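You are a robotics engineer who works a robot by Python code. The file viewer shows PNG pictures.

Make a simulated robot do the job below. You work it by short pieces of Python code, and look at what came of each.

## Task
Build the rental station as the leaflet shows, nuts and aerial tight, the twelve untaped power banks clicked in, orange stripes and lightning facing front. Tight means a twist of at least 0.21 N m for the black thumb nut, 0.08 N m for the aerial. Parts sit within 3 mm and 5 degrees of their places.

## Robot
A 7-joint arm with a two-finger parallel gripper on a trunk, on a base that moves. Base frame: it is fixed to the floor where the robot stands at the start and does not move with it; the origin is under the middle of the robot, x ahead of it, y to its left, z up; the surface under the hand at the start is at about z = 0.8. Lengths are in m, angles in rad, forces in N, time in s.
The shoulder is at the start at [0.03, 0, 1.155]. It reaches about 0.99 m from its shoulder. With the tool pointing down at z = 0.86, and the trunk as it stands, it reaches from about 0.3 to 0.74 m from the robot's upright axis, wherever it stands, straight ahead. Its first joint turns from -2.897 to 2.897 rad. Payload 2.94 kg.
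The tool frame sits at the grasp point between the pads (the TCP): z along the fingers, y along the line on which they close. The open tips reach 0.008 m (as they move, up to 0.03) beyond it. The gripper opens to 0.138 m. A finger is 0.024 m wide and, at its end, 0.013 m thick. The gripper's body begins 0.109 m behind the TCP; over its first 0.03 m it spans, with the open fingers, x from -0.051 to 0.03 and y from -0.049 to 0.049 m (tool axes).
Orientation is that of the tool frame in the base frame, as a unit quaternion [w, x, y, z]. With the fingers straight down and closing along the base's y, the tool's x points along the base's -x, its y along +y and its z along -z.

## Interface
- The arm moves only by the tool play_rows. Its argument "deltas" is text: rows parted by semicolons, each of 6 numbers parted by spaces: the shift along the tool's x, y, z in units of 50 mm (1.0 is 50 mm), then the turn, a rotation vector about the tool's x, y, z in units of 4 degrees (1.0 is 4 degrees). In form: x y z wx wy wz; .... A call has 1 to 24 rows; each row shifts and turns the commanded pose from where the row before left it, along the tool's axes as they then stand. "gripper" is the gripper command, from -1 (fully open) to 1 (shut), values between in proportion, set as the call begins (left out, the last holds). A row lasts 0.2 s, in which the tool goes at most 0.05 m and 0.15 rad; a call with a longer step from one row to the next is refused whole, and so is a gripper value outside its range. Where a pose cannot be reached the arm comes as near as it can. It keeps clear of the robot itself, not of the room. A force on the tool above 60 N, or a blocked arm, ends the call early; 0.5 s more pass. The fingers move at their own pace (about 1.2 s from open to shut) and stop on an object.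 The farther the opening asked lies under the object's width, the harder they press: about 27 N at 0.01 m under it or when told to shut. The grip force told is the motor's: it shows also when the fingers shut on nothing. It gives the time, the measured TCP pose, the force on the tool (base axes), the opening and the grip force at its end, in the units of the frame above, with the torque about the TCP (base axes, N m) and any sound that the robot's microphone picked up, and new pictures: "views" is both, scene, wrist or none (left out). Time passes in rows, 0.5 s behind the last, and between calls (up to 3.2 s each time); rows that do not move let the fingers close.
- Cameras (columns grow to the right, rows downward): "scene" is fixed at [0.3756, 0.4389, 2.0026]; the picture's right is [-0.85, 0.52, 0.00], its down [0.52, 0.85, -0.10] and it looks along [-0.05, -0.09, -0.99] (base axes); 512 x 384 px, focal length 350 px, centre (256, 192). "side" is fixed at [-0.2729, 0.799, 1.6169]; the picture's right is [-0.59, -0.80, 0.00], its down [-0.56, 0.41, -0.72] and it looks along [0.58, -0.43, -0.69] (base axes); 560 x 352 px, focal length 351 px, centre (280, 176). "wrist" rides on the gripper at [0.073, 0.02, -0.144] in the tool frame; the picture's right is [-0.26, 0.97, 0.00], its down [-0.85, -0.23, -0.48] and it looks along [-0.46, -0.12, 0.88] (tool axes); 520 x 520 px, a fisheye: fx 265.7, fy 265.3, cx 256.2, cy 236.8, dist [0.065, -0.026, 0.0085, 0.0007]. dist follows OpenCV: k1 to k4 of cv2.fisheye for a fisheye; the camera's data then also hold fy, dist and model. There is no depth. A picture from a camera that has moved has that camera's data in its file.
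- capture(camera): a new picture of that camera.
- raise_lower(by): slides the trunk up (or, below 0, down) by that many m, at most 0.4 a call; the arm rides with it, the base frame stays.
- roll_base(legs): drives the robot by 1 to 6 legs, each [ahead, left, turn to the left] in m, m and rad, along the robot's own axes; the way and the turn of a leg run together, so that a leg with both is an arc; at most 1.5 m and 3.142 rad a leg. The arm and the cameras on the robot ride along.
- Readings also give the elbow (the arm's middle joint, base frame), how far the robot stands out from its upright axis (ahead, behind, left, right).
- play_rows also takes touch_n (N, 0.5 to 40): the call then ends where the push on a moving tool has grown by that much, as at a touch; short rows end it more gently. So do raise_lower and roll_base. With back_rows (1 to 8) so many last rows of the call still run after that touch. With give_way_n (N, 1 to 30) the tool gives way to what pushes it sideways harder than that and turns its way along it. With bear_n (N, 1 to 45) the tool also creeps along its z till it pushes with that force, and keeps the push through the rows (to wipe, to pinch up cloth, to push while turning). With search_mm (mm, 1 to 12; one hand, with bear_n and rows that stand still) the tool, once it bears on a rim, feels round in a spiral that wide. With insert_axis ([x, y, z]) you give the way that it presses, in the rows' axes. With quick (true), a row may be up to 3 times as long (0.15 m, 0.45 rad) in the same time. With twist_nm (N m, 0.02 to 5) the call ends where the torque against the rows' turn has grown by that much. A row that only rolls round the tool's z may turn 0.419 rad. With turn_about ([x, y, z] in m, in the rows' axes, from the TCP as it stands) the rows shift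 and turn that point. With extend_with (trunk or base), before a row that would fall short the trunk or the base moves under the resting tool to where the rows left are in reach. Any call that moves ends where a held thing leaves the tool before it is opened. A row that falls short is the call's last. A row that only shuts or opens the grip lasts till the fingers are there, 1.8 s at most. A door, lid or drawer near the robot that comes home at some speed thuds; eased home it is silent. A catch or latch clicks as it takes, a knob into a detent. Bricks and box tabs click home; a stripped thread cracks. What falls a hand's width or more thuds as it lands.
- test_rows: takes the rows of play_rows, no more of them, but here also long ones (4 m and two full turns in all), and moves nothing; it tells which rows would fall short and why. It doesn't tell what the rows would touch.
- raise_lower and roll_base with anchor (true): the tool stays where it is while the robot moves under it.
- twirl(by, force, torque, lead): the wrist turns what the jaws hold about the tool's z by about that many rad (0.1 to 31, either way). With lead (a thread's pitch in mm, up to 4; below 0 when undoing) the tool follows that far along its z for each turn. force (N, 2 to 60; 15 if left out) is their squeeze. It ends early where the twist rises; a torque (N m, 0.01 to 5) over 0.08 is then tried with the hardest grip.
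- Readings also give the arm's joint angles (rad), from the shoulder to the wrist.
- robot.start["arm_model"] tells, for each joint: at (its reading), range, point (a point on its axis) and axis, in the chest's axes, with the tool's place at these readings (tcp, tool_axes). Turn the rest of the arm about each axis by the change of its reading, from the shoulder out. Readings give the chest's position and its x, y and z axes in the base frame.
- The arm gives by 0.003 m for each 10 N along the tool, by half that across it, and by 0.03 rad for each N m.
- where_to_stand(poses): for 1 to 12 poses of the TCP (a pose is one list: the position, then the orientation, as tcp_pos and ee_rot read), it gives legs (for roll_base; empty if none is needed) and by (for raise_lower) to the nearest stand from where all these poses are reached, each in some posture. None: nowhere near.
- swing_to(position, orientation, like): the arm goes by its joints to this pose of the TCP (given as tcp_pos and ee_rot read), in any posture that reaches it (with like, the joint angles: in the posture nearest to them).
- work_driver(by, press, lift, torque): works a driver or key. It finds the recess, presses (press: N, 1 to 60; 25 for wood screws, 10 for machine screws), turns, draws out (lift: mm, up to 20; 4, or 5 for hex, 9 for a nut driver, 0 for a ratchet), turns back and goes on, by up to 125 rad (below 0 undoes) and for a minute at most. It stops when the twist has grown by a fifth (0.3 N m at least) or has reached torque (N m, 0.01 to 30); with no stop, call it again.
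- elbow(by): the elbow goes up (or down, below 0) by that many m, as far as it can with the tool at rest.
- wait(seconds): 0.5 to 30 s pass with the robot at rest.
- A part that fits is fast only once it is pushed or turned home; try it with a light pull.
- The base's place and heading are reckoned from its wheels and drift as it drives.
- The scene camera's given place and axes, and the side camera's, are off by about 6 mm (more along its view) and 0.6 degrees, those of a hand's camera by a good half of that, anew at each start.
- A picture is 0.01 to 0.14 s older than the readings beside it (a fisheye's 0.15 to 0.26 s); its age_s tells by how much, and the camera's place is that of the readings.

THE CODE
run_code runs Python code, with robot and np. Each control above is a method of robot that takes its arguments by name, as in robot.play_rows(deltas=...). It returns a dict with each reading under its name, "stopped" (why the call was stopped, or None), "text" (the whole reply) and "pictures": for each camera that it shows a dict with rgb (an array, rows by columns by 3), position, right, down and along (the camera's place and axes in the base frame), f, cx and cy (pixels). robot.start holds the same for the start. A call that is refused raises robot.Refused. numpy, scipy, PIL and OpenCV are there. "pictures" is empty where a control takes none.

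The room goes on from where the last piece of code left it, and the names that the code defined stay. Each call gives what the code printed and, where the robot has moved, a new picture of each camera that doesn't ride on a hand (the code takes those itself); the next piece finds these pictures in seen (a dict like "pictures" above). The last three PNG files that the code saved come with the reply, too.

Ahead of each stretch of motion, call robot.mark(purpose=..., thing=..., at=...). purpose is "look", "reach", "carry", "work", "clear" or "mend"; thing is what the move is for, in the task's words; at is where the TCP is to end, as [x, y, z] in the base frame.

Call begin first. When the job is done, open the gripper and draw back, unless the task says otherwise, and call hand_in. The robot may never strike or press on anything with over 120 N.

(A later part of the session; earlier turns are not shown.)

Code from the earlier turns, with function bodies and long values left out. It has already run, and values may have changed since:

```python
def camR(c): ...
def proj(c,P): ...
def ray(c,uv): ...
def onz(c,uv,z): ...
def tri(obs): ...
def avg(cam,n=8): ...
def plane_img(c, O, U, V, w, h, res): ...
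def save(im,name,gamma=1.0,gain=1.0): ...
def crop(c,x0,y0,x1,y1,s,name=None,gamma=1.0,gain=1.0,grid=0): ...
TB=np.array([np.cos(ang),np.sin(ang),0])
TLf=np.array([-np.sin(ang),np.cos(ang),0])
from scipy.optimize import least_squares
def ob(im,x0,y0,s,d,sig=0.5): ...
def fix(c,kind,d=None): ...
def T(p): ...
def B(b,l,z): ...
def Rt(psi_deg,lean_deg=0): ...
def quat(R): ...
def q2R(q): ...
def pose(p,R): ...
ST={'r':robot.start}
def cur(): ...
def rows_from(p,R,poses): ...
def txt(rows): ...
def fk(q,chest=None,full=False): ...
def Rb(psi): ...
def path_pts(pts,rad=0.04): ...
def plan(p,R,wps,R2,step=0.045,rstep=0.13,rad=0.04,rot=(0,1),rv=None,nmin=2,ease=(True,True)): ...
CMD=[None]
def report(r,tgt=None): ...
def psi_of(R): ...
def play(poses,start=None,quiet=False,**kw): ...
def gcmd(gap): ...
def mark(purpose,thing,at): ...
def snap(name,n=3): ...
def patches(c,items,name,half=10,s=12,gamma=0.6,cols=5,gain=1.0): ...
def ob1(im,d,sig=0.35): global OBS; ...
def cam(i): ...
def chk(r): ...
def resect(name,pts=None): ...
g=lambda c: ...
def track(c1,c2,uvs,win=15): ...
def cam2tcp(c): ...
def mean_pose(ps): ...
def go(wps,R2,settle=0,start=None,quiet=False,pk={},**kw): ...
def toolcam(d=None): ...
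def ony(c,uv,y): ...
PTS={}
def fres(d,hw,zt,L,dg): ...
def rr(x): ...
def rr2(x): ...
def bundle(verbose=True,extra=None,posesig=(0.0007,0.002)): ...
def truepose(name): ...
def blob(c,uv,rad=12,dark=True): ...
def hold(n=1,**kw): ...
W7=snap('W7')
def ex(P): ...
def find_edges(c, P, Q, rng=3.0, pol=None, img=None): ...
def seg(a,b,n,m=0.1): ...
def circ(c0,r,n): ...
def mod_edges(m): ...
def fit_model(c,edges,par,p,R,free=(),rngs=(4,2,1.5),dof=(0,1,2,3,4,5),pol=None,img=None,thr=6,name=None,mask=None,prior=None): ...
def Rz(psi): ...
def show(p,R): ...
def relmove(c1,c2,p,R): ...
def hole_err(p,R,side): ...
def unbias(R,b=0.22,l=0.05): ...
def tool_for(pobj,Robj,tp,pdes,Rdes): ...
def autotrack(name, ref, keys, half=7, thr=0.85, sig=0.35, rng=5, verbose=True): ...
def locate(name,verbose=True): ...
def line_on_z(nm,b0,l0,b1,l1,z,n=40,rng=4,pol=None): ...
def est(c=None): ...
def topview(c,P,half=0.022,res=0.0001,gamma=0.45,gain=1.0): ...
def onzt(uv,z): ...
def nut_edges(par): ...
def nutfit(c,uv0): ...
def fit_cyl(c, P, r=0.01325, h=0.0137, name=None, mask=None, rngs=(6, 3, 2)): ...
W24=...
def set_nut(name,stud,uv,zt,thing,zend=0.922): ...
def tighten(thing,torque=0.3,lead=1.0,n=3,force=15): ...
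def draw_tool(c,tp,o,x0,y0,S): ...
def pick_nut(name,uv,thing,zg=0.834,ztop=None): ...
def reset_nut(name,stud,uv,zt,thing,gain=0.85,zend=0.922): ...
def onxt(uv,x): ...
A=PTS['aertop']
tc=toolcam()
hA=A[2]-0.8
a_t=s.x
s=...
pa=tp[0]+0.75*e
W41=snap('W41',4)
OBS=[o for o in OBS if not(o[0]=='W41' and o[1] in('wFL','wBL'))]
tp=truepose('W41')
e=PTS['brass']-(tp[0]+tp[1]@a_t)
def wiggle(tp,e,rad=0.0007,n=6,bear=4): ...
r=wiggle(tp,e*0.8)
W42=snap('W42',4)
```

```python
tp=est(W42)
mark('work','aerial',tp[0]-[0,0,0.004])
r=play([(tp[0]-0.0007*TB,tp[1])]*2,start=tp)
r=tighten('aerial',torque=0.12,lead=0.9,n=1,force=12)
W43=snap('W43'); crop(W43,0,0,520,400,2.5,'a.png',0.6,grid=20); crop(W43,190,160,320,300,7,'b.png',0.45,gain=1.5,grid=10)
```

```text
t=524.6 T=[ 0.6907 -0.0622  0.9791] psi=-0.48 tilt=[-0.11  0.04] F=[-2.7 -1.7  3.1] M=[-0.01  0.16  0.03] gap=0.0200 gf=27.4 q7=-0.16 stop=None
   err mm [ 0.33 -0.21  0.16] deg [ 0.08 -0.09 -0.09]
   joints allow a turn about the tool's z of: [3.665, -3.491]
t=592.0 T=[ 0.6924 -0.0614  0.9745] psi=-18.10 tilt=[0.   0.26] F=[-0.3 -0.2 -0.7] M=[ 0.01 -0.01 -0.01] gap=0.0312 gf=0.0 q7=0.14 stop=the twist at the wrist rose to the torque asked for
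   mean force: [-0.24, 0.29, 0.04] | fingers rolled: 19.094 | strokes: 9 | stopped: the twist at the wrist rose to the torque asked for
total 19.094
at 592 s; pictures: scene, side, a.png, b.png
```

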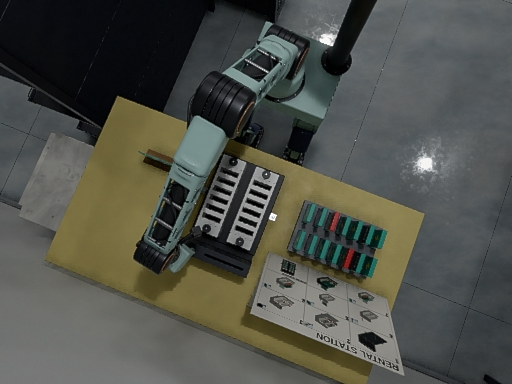

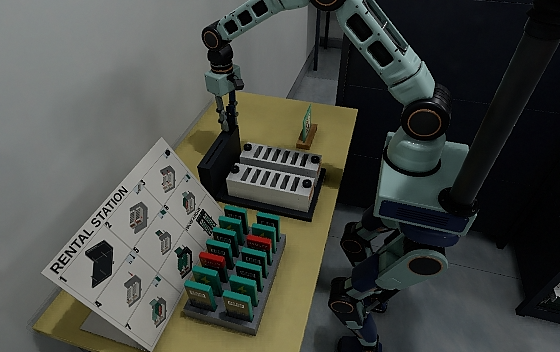

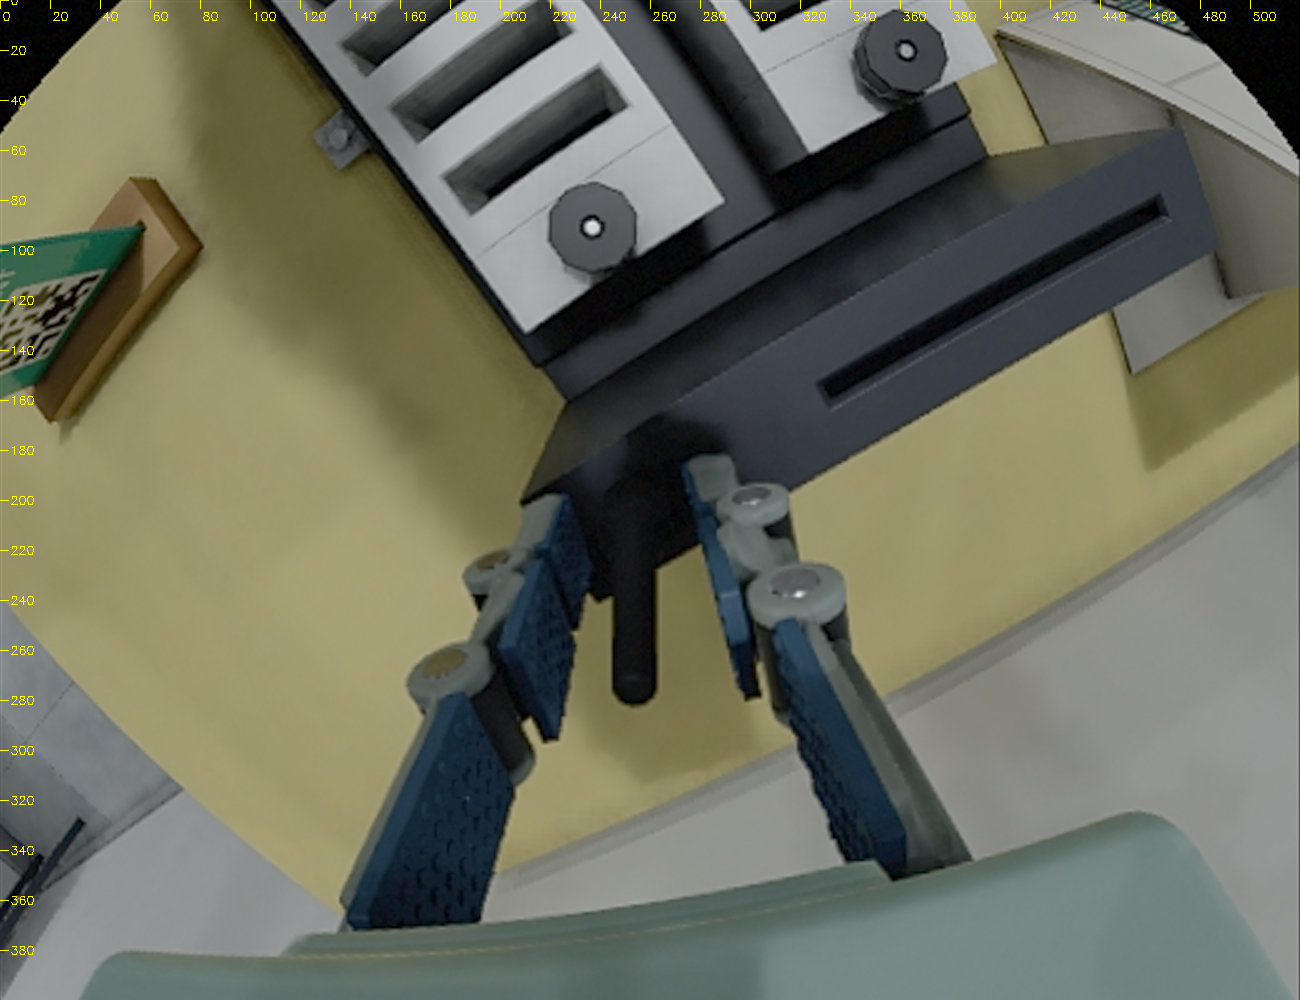

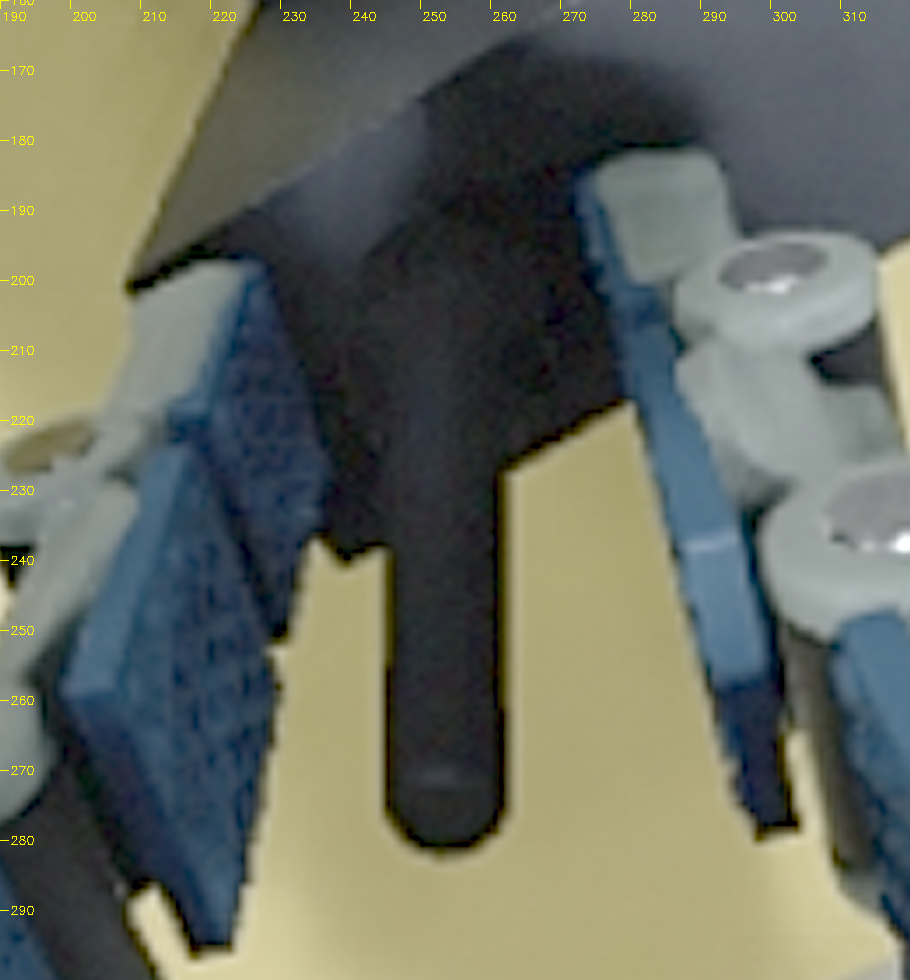

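```python
ob1('W43',dict(sBR=(237.0,90.8),sBL=(362.4,20.0),wFR=(208.0,201.4),wFL=(472.4,50.4),wBL=(486.8,99.6),hFLb=(62.0,71.2),hBLb=(81.2,98.4)),0.6); locate('W43')
CMD[0]=truepose('W43'); p0=CMD[0][0]
sc=(PTS['signTL']+PTS['signTR'])/2; d=T(PTS['signTL']-PTS['signTR']); yS=np.degrees(np.arctan2(-d[0],d[1])); print(T(sc),yS,np.linalg.norm(d))
hov=np.r_[sc[:2],0.958]
mark('reach','sign',np.r_[sc[:2],0.917])
r=go([np.r_[p0[:2],1.09],np.r_[hov[:2],1.05],hov],Rt(-90+yS),settle=2,pk=dict(rad=[0.025,0.08],step=0.045,rot=(0.22,0.9)))
W44=snap('W44'); c=cam('W44')
crop(W44,0,0,520,400,2.5,'a.png',0.7,grid=20)
it={k:proj(c,PTS[k]) for k in ['signTL','signTR','hFLb','hBLb']}
patches(W44,it,'b.png',cols=4,half=14)
```

```text
W43 [-0.69 -0.68  0.2  -0.2   0.68 -1.29] n 7 rms 0.62
[ 0.4754 -0.2614  0.9127] -1.5678577433364538 0.11704442758983157
t=595.7 T=[ 0.4771 -0.2611  0.9574] psi=-91.36 tilt=[-0.1  -0.05] F=[0.2 0.6 0.1] M=[-0.02 -0.03 -0.02] gap=0.0309 gf=0.1 q7=0.71 stop=None
   err mm [ 1.61  0.24 -0.6 ] deg [-0.05  0.1   0.21]
   mean force: [0.22, 0.37, -0.21] | joints allow a turn about the tool's z of: [2.967, -4.887]
at 596 s; pictures: scene, side, a.png, b.png
```

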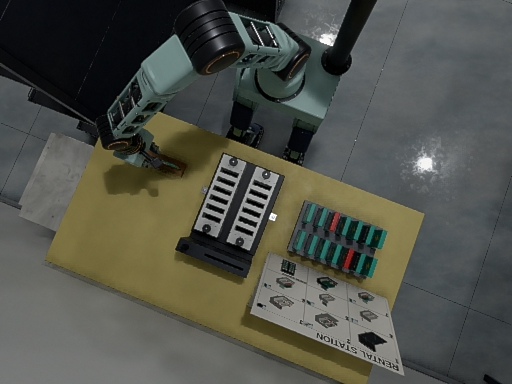

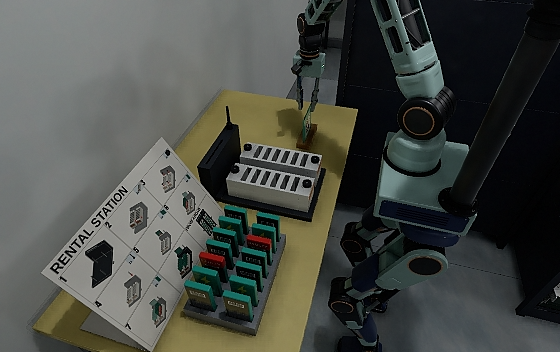

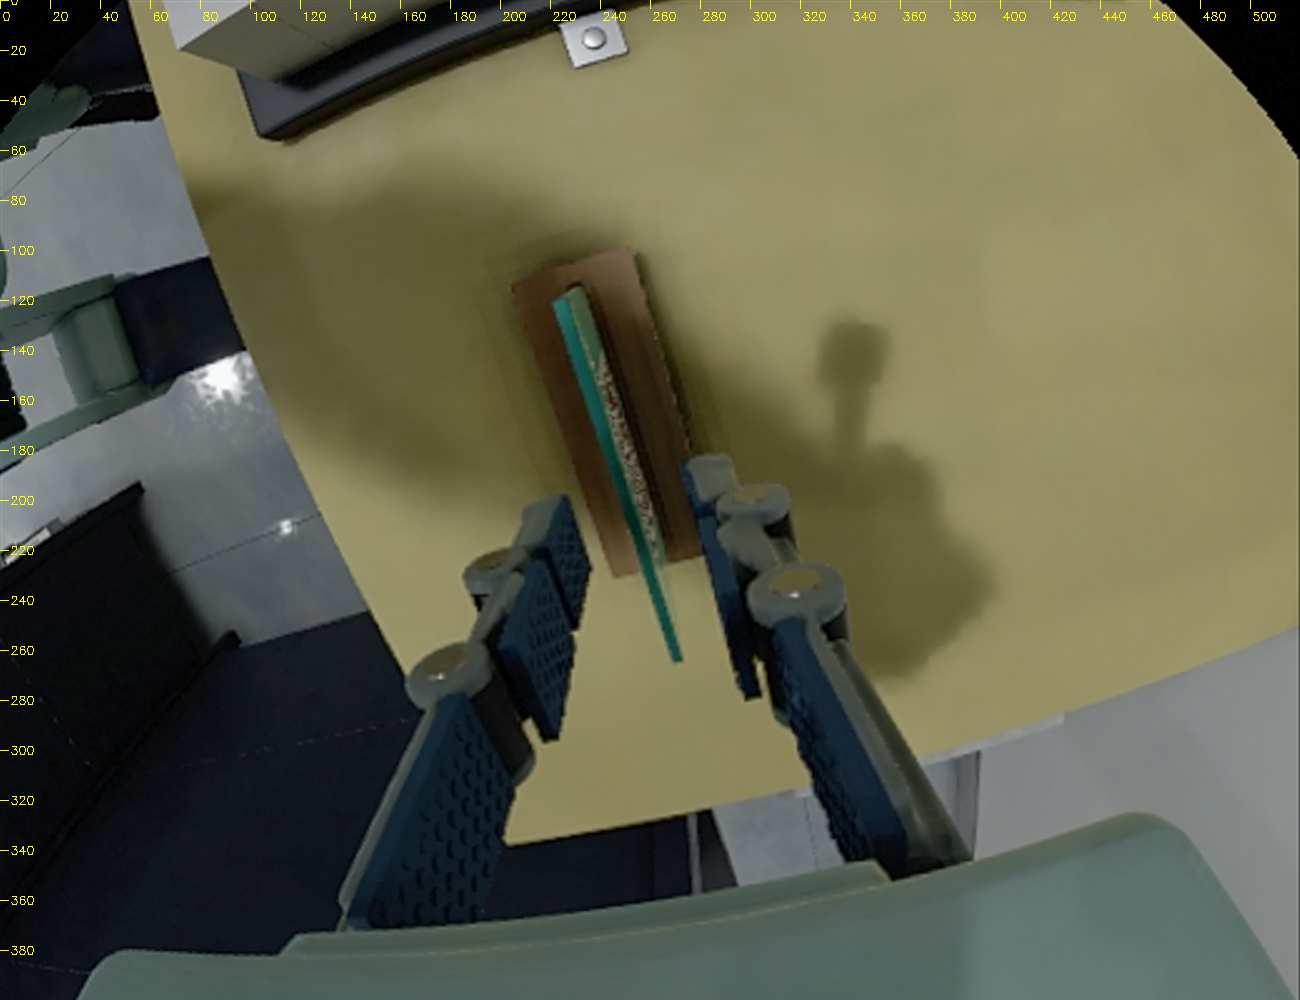

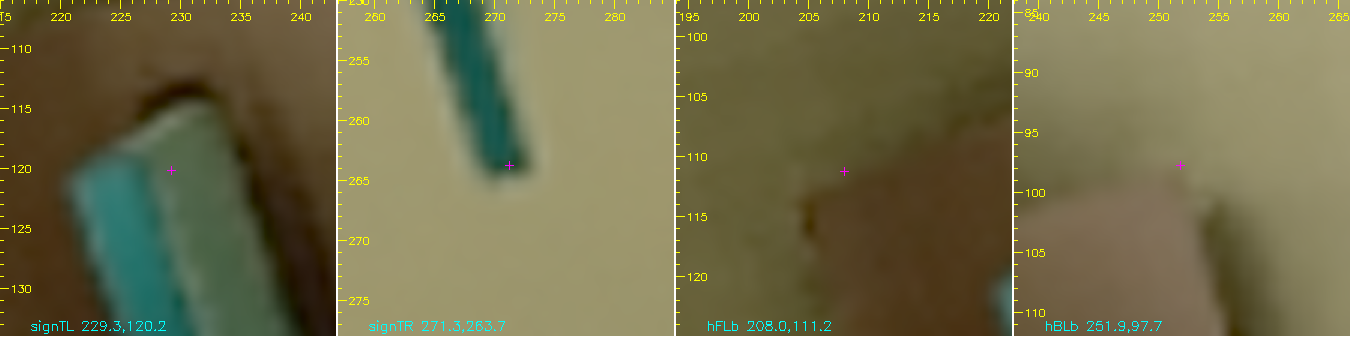

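```python
OBS=[o for o in OBS if not(o[1]=='signTL' and o[0] in('W11','W12'))]
ob1('W44',dict(signTL=(224.0,119.6),signTR=(271.0,264.9)),0.4)
ob1('W40',dict(signTL=(39.6,18.8)),0.8)
bundle(['signTL','signTR'],extra=lambda P:ex(P)+[(P['signTL'][2]-P['signTR'][2])/0.0003],posesig=(0.0009,0.002)); tc=toolcam()
c=cam('W44'); zs=PTS['signTR'][2]
tl=onz(c,(224.0,119.6),zs); tr=onz(c,(271.0,264.9),zs); print(T(tl),T(tr),np.linalg.norm(tl-tr),'thick',np.linalg.norm(onz(c,(220.7,120.6),zs)-onz(c,(227.2,118.6),zs)))
for z in (0.816,0.82,0.824): print('at holder',T(onz(c,(230.2,114.4),z)))
for nm,uv in (('W19',(356/2.5,661/2.5)),('W16',(610/2.5,741/2.5)),('W15',(222/3,603/3))):
    print(nm,[T(onz(cam(nm),uv,z)) for z in (0.816,0.82,0.824)])
print([T(onz(cam('W16'),(647/2.5,778/2.5),z)) for z in (0.816,0.82,0.824)],T(PTS['hBLb']))
```

```text
wrist [ 1.4993  3.2333  7.1063 -6.4597 -1.0234  2.1502] [0.1931 0.6972 1.4283 0.9674 0.8516 0.9966] cost 153.3681020377765 671
  W0 [ 1.31 -0.16 -2.02 -1.19 -0.18 -0.21]
  W1 [-2.54  6.32 -0.37  2.4  -8.05 18.04]
  W3 [ 0.54 -0.17 -0.68  0.36  0.07 -2.07]
  W4 [-0.27  0.35  0.24  0.55 -1.03  0.5 ]
  W5 [-0.59 -0.19  0.7   1.01 -1.46  0.57]
  W7 [ 0.22 -0.11 -0.52 -0.72  1.64 -0.2 ]
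  W8 [ 0.27  0.05 -0.34 -0.12  0.85 -0.55]
  W9 [-0.32  0.78  0.54  0.08 -0.44  0.26]
  W11 [ 0.26 -0.52  0.28 -0.37 -0.29  0.87]
  W12 [-0.21  0.01  0.62 -1.07 -0.22 -0.09]
  W13 [-0.49 -0.16 -0.   -0.62 -1.92 -0.69]
  W14 [ 0.23 -0.34 -0.22  0.01 -0.43  1.12]
  W15 [-0.64  0.1   0.03 -2.74 -0.62  6.78]
  W16 [ 0.73 -0.62 -0.33  1.32  1.08  0.49]
  W17 [-0.35  0.07  0.1   0.6  -0.01 -0.3 ]
  W19 [ 0.56  0.27 -0.95  0.05  0.95 -0.76]
  W21 [ 0.16 -1.03 -0.72 -0.    0.07 -0.6 ]
  W22 [ 0.58 -0.9   0.1   0.7   1.55  0.69]
  W24 [ 0.67  0.82 -0.16 -1.   -1.27  0.02]
  W26 [-0.05 -1.28 -1.22 -0.81 -0.5   1.26]
  W27 [-0.57 -0.75 -0.18  1.15  0.74 -1.21]
  W28 [-0.28 -0.07  0.91 -0.31 -1.7  -0.86]
  W29 [-0.25  0.12  0.24 -0.72  1.04  1.11]
  W30 [-0.07  0.07  0.12 -1.97  1.43  0.77]
  W31 [ 0.31  0.08 -0.7   0.01  0.99 -0.12]
  W32 [ 0.13 -0.59 -0.76  1.17  0.62  1.02]
  W33 [-0.48  0.03  1.81 -1.45 -0.04 -0.35]
  W34 [-0.86 -0.86  0.11  0.21 -1.62  0.3 ]
  W36 [-0.98  0.53 -0.05  0.69 -0.06  0.63]
  W37 [ 0.36  0.5  -0.06 -0.86  0.24 -0.55]
  W40 [ 0.   -0.3  -0.14  0.93 -0.75 -0.62]
  W41 [ 0.78  0.4  -0.3   0.52  0.24 -0.43]
  W43 [-0.82 -0.66  0.26 -0.42  0.72 -1.02]
  W44 [ 0.1  -0.96 -0.97  0.75 -0.05  0.39]
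signTL [ 0.4747 -0.1997  0.914 ] [0.5 0.4 1.6] []
signTR [ 0.4737 -0.32    0.9142] [0.5 0.5 1.6] [('W9', [-0.0, 0.8])]
[ 0.4746 -0.1998  0.9142] [ 0.4738 -0.3198  0.9142] 0.12000870803992714 thick 0.004530124134722731
at holder [ 0.4695 -0.1994  0.816 ]
at holder [ 0.4699 -0.1993  0.82  ]
at holder [ 0.4703 -0.1993  0.824 ]
W19 [array([ 0.4707, -0.2018,  0.816 ]), array([ 0.4686, -0.1989,  0.82  ]), array([ 0.4665, -0.1961,  0.824 ])]
W16 [array([ 0.4734, -0.2014,  0.816 ]), array([ 0.4701, -0.2003,  0.82  ]), array([ 0.4667, -0.1991,  0.824 ])]
W15 [array([ 0.4708, -0.2024,  0.816 ]), array([ 0.4702, -0.1987,  0.82  ]), array([ 0.4697, -0.1951,  0.824 ])]
[array([ 0.4981, -0.1921,  0.816 ]), array([ 0.4943, -0.1911,  0.82  ]), array([ 0.4904, -0.1901,  0.824 ])] [ 0.4944 -0.1912  0.7991]
at 596 s; pictures: none, as the robot has not moved
```

```python
tp=truepose('W44'); gp=B(0.4717,-0.2598,0.9185)
mark('reach','sign',gp)
r=go([gp+[0,0,0.02],gp],Rt(-90.4),start=tp,pk=dict(rad=0.01,step=0.018),quiet=True)
r=hold(1,gripper=1.0); zgS=r['tcp_pos'][2]
W45=snap('W45')
if r['finger_gap']<0.008 and r['finger_gap']>0.0015:
    sl=(PTS['slotL']+PTS['slotR'])/2; d=T(PTS['slotL']-PTS['slotR']); ySl=np.degrees(np.arctan2(-d[0],d[1])); print(T(sl),ySl)
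    p0=CMD[0][0]; tgt=np.r_[sl[:2],sl[2]+0.1185+0.012]
    mark('carry','sign',np.r_[sl[:2],1.03])
    r=go([np.r_[p0[:2],1.085],B(0.53,0.02,1.10),np.r_[tgt[:2],1.10],tgt],Rt(-90+ySl),settle=2,pk=dict(rad=[0.07,0.09,0.025],step=0.04,rot=(0.3,0.8)))
    W46=snap('W46',6)
    crop(W46,0,0,520,400,2.5,'a.png',0.6,grid=20)
    crop(W45,0,0,520,400,2.5,'b.png',0.6,grid=20)
```

```text
t=597.9 T=[ 0.4705 -0.26    0.918 ] psi=-90.23 tilt=[-0.1  -0.05] F=[ 0.3 -0.1  0.6] M=[-0.03 -0.02  0.03] gap=0.0036 gf=24.4 q7=0.65 stop=None
   err mm [-1.16 -0.15 -0.5 ] deg [-0.05  0.1   0.17]
   mean force: [0.16, 0.0, -0.05] | joints allow a turn about the tool's z of: [2.967, -4.712]
[0.6925 0.0605 0.939 ] -0.1781939365959895
t=602.0 T=[0.692  0.0574 1.0685] psi=-90.23 tilt=[-0.15  0.05] F=[-0.6 -0.   0.2] M=[ 0.   -0.01  0.  ] gap=0.0036 gf=24.4 q7=1.58 stop=None
   err mm [-0.47 -3.11 -0.98] deg [ 0.05  0.15 -0.05]
   mean force: [-0.26, 0.09, -0.67] | joints allow a turn about the tool's z of: [1.92, -5.236]
at 602 s; pictures: scene, side, a.png, b.png
```

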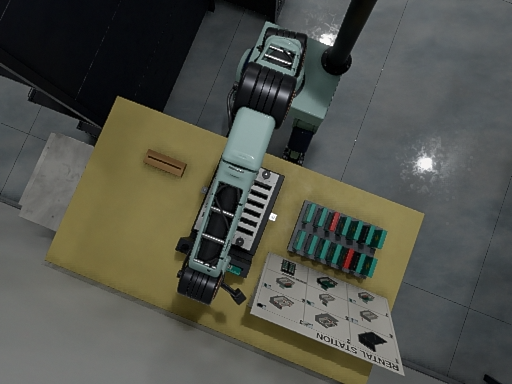

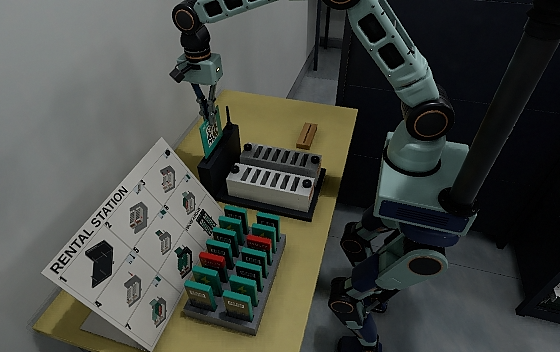

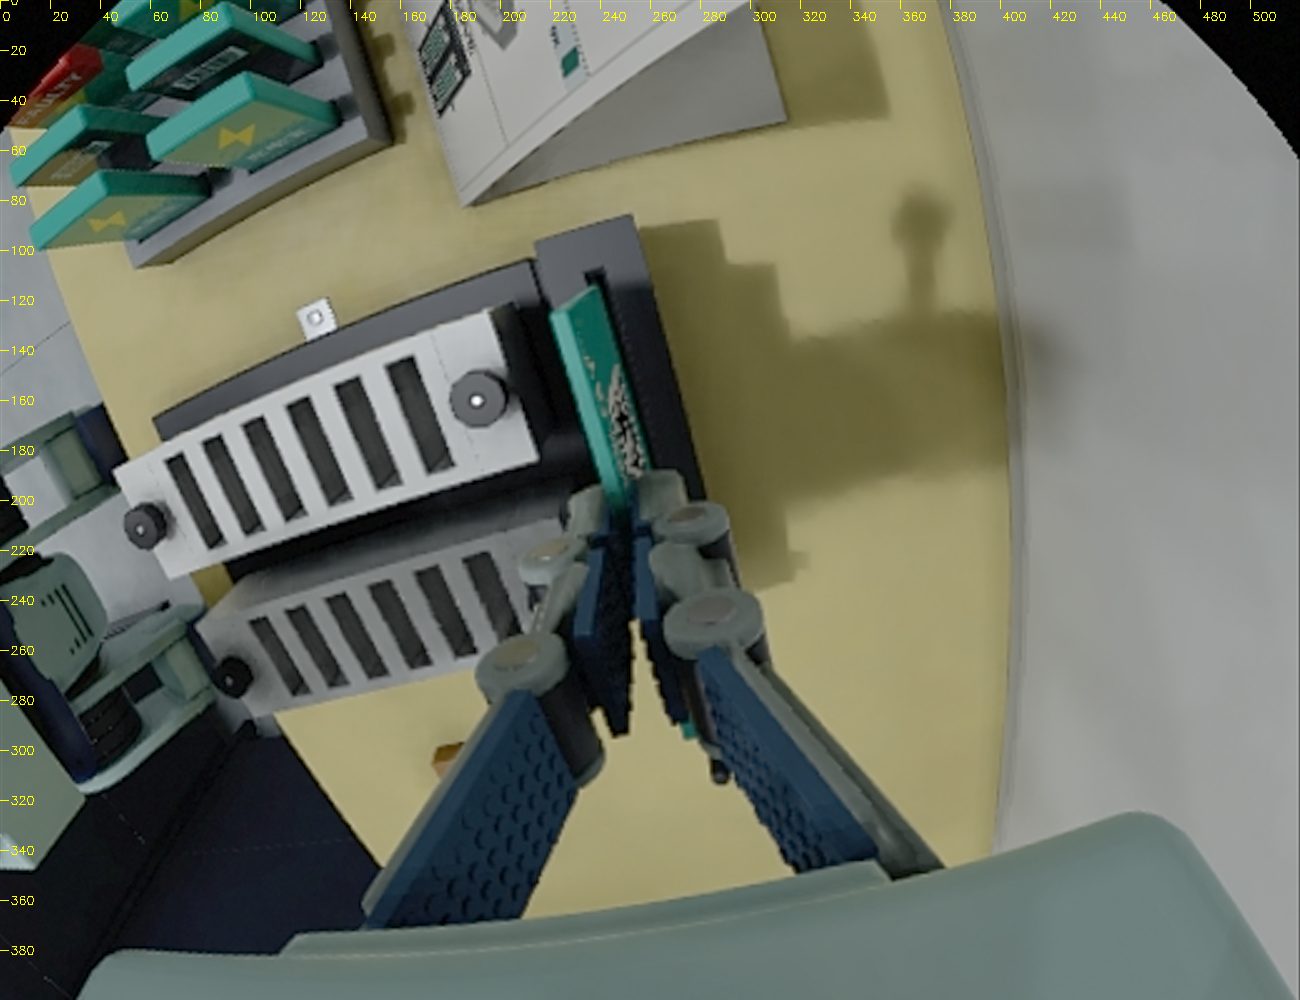

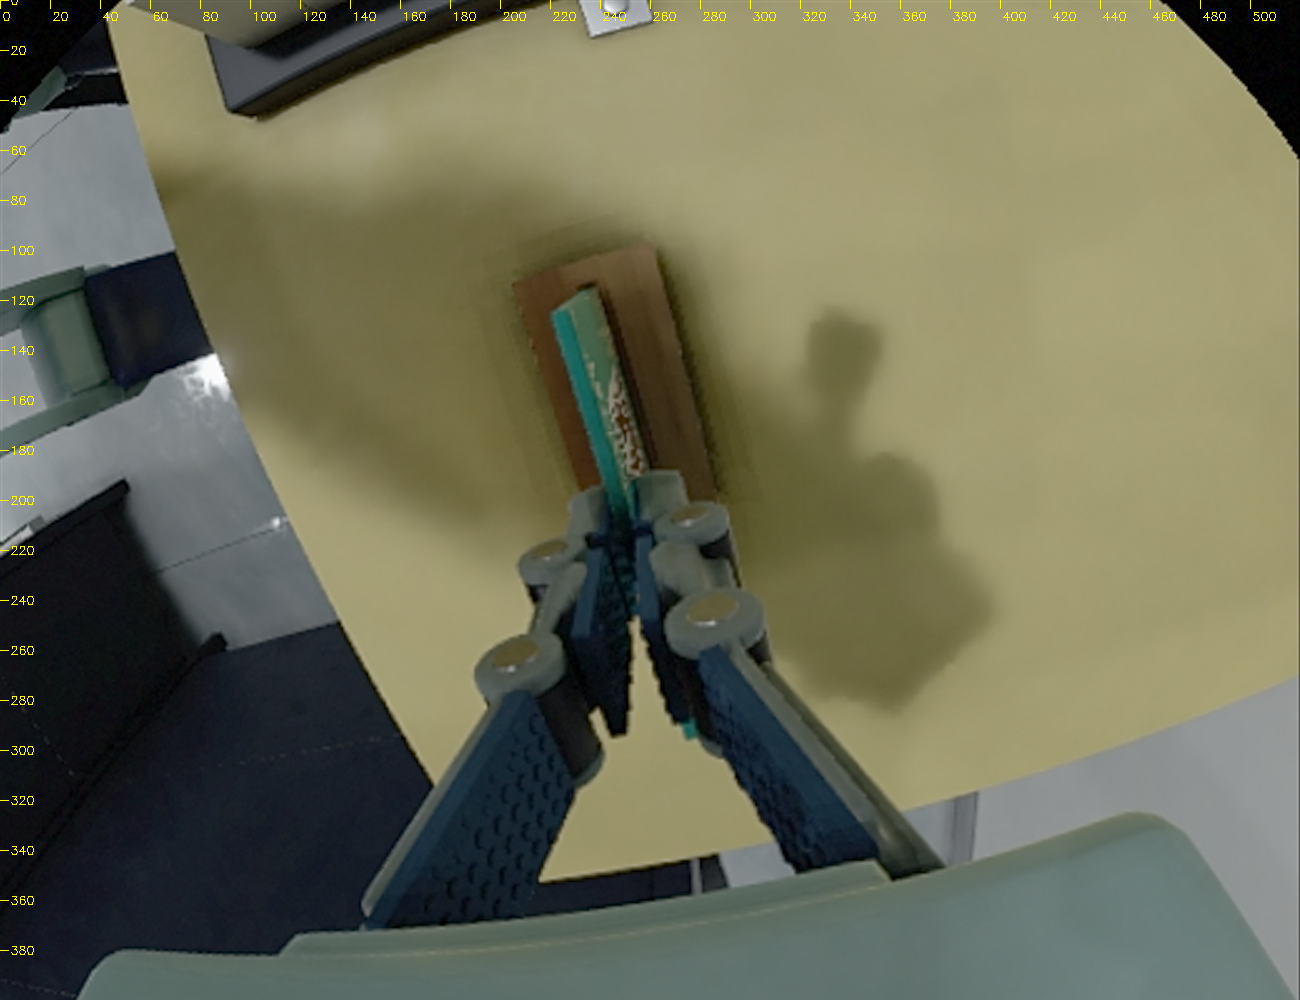

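```python
c=cam('W46'); it={k:proj(c,PTS[k]) for k in ['sBL','sFL','sFR','wFL','wBL','slotL','tabL','rkFRb','rkFRt']}
it.update(sTL=(223,124.5),sBLc=(239,114),sTR=(276,294),aer=(288,311))
patches(W46,it,'a.png',cols=5,s=14)
crop(W46,205,80,275,150,14,'b.png',0.5,grid=10)
D6=avg('side',3); crop(D6,185,85,250,185,10,'c.png',0.55,grid=10)
```

```text
at 602 s; pictures: a.png, b.png, c.png
```

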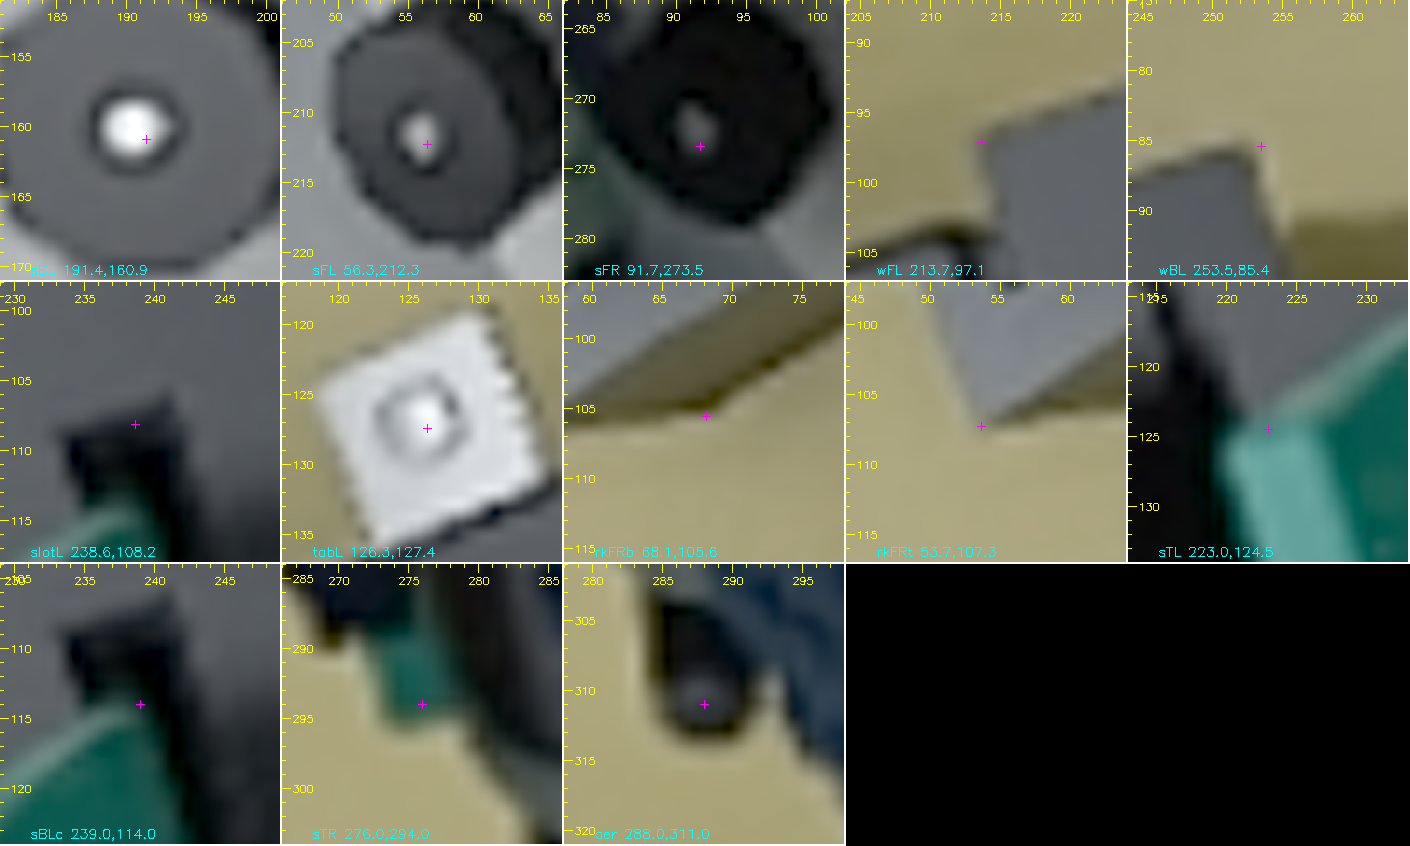

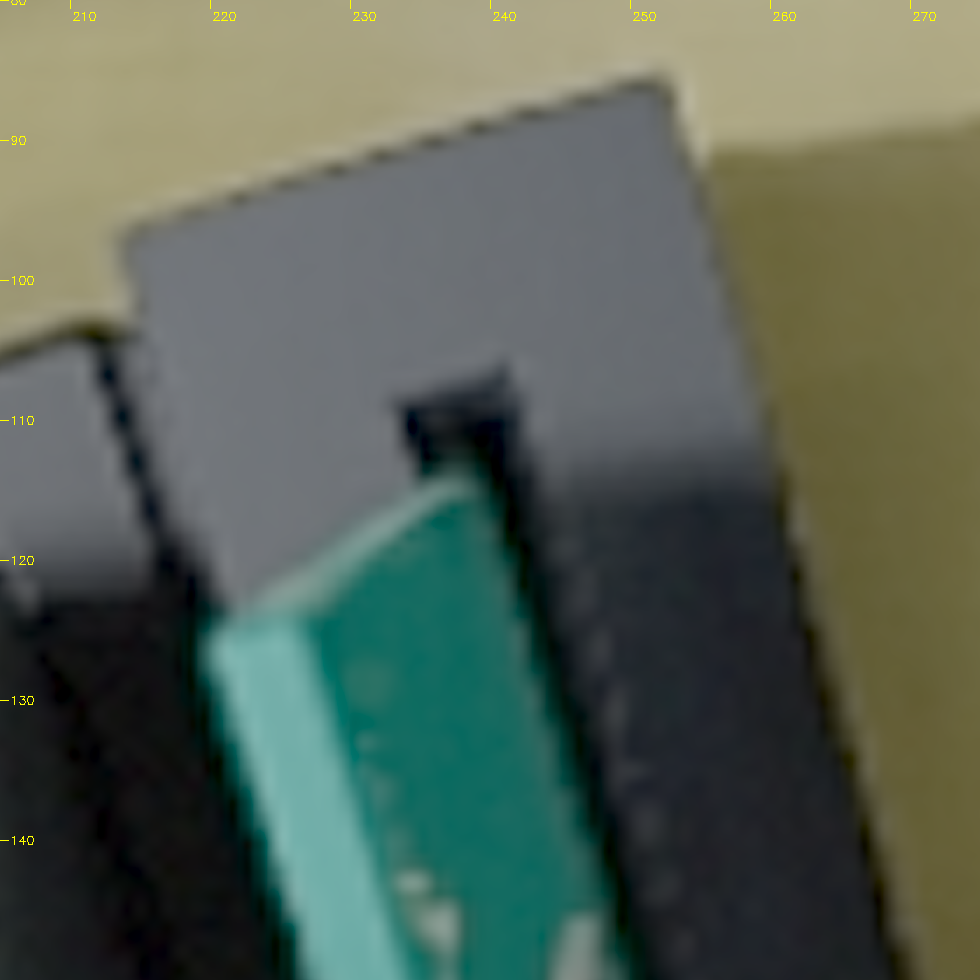

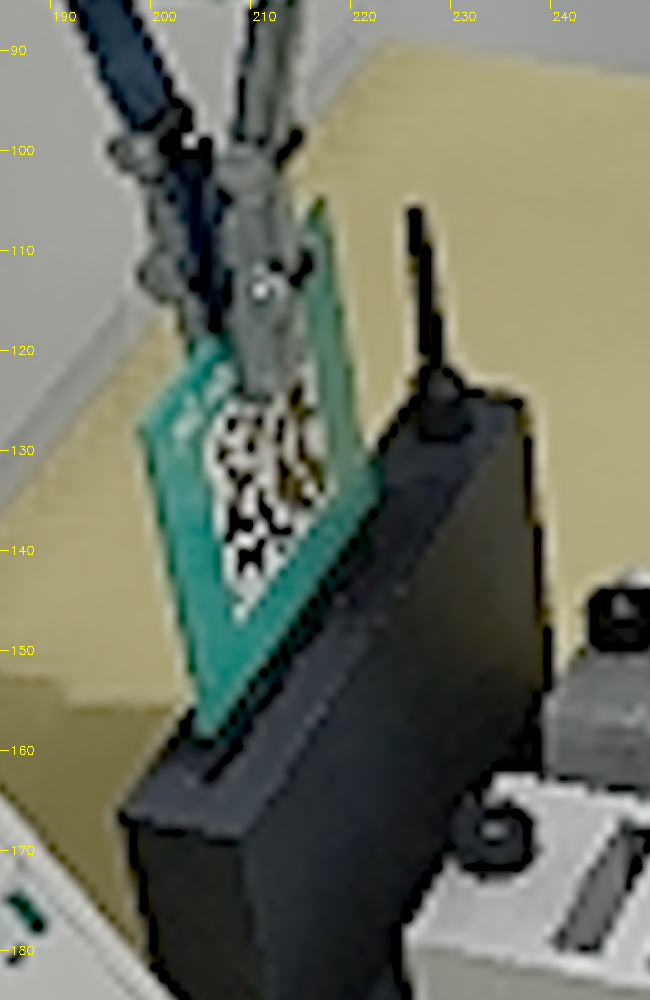

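```python
ob1('W46',dict(sBL=(190.5,160.2),sFL=(55.9,211.7),sFR=(91.4,272.4),wFL=(213.2,96.6),wBL=(252.7,85.3),slotL=(237.2,107.3),tabL=(126.0,126.8),rkFRb=(68.2,105.3),rkFRt=(53.5,107.5)),0.35); locate('W46')
tp=truepose('W46'); c=cam('W46')
tl=onzt((223.4,124.3),0.004); tr=onzt((276.0,295.4),0.004); print(tl*1000,tr*1000)
for H in (0.105,0.110,0.114):
    bl=onzt((237.5,113.6),0.004+H); print(H,bl*1000,T(tp[0]+tp[1]@bl))
print('slot left end',T(onz(c,(237.2,107.3),0.939)),T(PTS['slotL']),'TCP',T(tp[0]),psi_of(tp[1]),np.degrees(T(tp[1][:,2])[:2]))
s=least_squares(lambda x:np.r_[proj(cam('D0'),tp[0]+tp[1]@np.array([tl[0],0,x[0]]))-[205.5,159.3]],[0.11]); print('H by side cam',s.x,s.fun)
```

```text
W46 [ 0.86  0.63 -0.53 -0.84  0.24 -0.2 ] n 9 rms 0.79
[59.8746  0.2506  4.    ] [-59.0745  -0.0872   4.    ]
0.105 [ 60.6316   0.9206 109.    ] [0.6923 0.1178 0.9595]
0.11 [ 60.5114   0.5402 114.    ] [0.692  0.1176 0.9545]
0.114 [ 60.4153   0.2358 118.    ] [0.6916 0.1175 0.9505]
slot left end [0.6922 0.1233 0.939 ] [0.6927 0.1228 0.939 ] TCP [0.6913 0.057  1.0684] -90.23760629313436 [-0.0772  0.0454]
H by side cam [0.1159] [ 0.5087 -0.1028]
at 602 s; pictures: none, as the robot has not moved
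```

```python
pa=tp[0]+0.0032*TLf+0.0005*TB; Ra=Rt(-90.2)
poses=[(pa-[0,0,0.002],Ra),(pa-[0,0,0.005],Ra)]+[(pa-[0,0,dz],Ra) for dz in np.arange(0.009,0.062,0.004)]
mark('carry','sign',np.r_[pa[:2],1.03])
r=play(poses,start=tp,touch_n=6)
r=robot.wait(seconds=0.5); ST['r']=r; report(r)
W47=snap('W47'); crop(W47,180,70,300,220,7,'a.png',0.5,grid=10)
```

```text
t=604.9 T=[0.6927 0.0614 1.0329] psi=-90.23 tilt=[-0.1  -0.05] F=[ 1.2 -0.6  0.5] M=[-0.05 -0.03 -0.01] gap=0.0036 gf=24.8 q7=1.58 stop=stopped in row 12: the force on the tool changed by as much as was asked; the commanded pose now lies on the row's line, as far along as the tool got
   err mm [ 0.83  1.18 25.47] deg [-0.05  0.1  -0.03]
   joints allow a turn about the tool's z of: [1.92, -5.236] | stopped in row 12: the force on the tool changed by as much as was asked; the commanded pose now lies on the row's line, as far along as the tool got
t=605.5 T=[0.6927 0.0614 1.0329] psi=-90.23 tilt=[-0.1  -0.05] F=[-0.8 -0.6 -0.6] M=[-0.    0.03  0.  ] gap=0.0036 gf=24.7 q7=1.58 stop=None
   mean force: [-0.03, -0.48, 0.11]
at 605 s; pictures: scene, side, a.png
```

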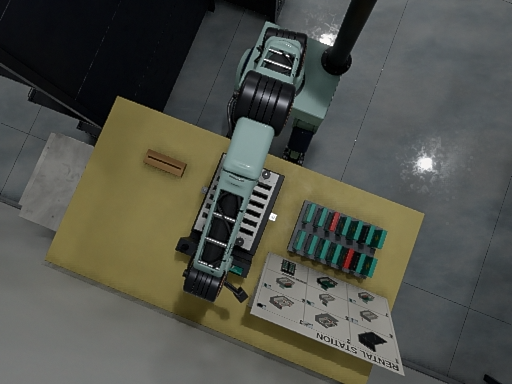

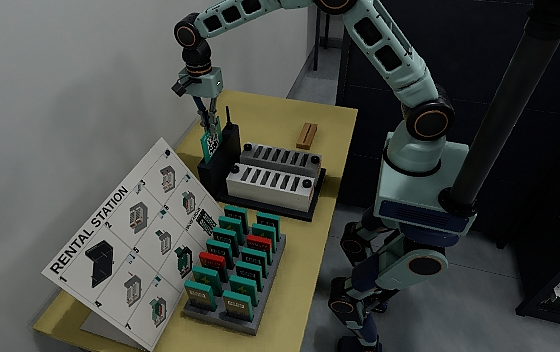

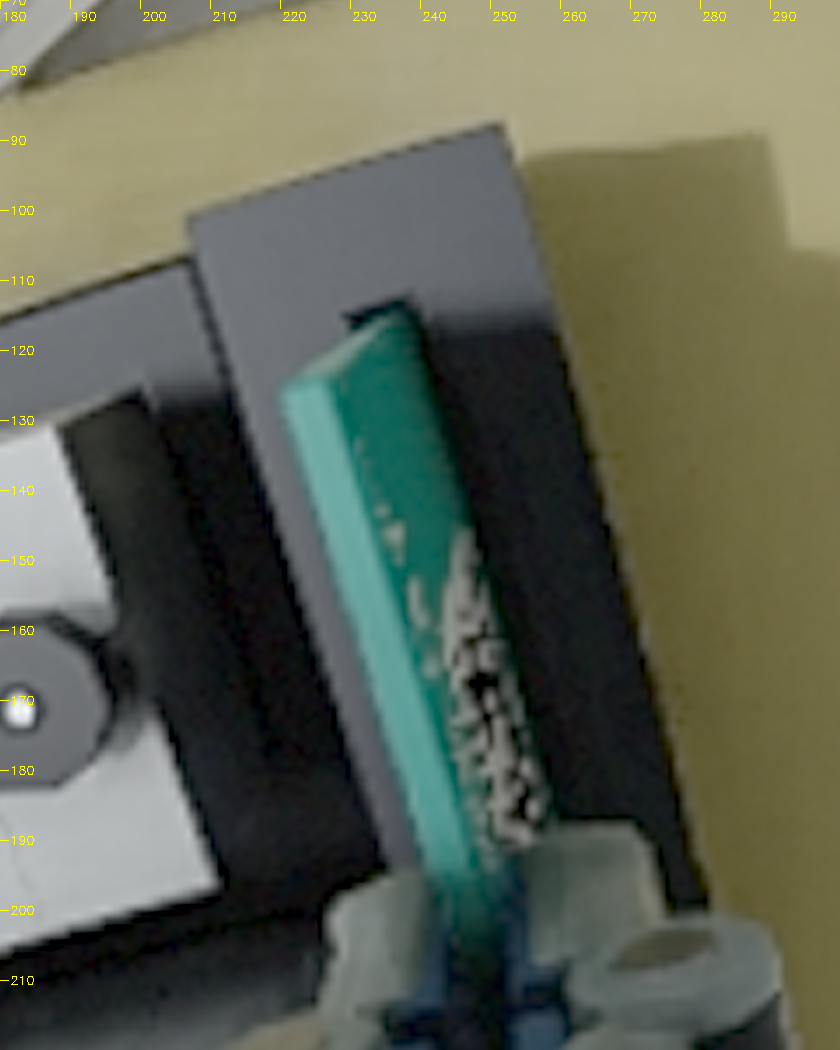

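```python
tp=est(W47)
mark('work','sign',tp[0]-[0,0,0.002])
r=play([(tp[0]-[0,0,dz],tp[1]) for dz in np.arange(0.002,0.0161,0.002)],start=tp,touch_n=16)
print(r['text'])
```

```text
t=607.2 T=[0.6948 0.0617 1.0331] psi=-90.33 tilt=[-0.31 -0.15] F=[-1.  -1.4  2.1] M=[-0.01  0.13  0.04] gap=0.0036 gf=24.5 q7=1.58 stop=stopped in row 6: the force on the tool changed by as much as was asked; the commanded pose now lies on the row's line, as far along as the tool got
   err mm [ 2.1   0.23 15.99] deg [-0.1   0.2  -0.09]
   joints allow a turn about the tool's z of: [1.92, -5.236] | stopped in row 6: the force on the tool changed by as much as was asked; the commanded pose now lies on the row's line, as far along as the tool got
time_s: 607.2
tcp_pos: [0.5169, 0.4683, 1.0331]
ee_rot: [0.0, 0.448, 0.894, -0.003]
wrist_force: [0.0, -1.7, 2.1]
wrist_torque: [-0.09, 0.1, 0.04]
finger_gap: 0.0036
gripper_force: 24.5
joint angles: [-0.187, 0.634, -0.148, 1.393, 0.096, 1.127, 1.585]
elbow: [0.258, 0.2679, 1.4267]
joints allow a turn about the tool's z of: [1.92, -5.236]
trunk travel left (down, up): [-0.376, 0.077]
robot x, y, heading: [0.0676, 0.0779, 0.63]
stands out: [0.644, 0.283, 0.283, 0.283]
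chest position: [0.0654, 0.0769, 1.1569]
chest axes: [[0.8078, 0.5895, 0.0004], [-0.5895, 0.8078, 0.0001], [-0.0002, -0.0003, 1.0]]
stopped in row 6: the force on the tool changed by as much as was asked; the commanded pose now lies on the row's line, as far along as the tool got
at 607 s; pictures: scene, side
```

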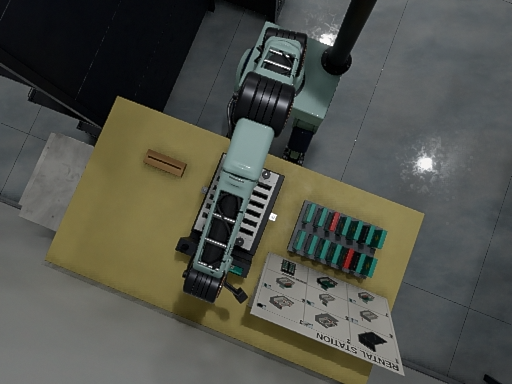

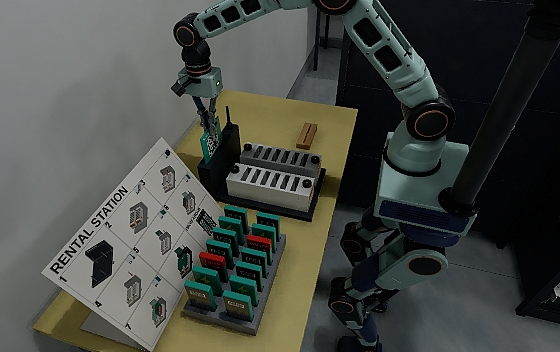

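```python
crop(W7,370,40,520,230,6,'a.png',0.7,grid=10)
crop(W24,400,150,520,330,6,'b.png',0.7,grid=10)
crop(W46,0,0,160,110,8,'c.png',0.7,grid=10)
```

```text
at 607 s; pictures: a.png, b.png, c.png
```

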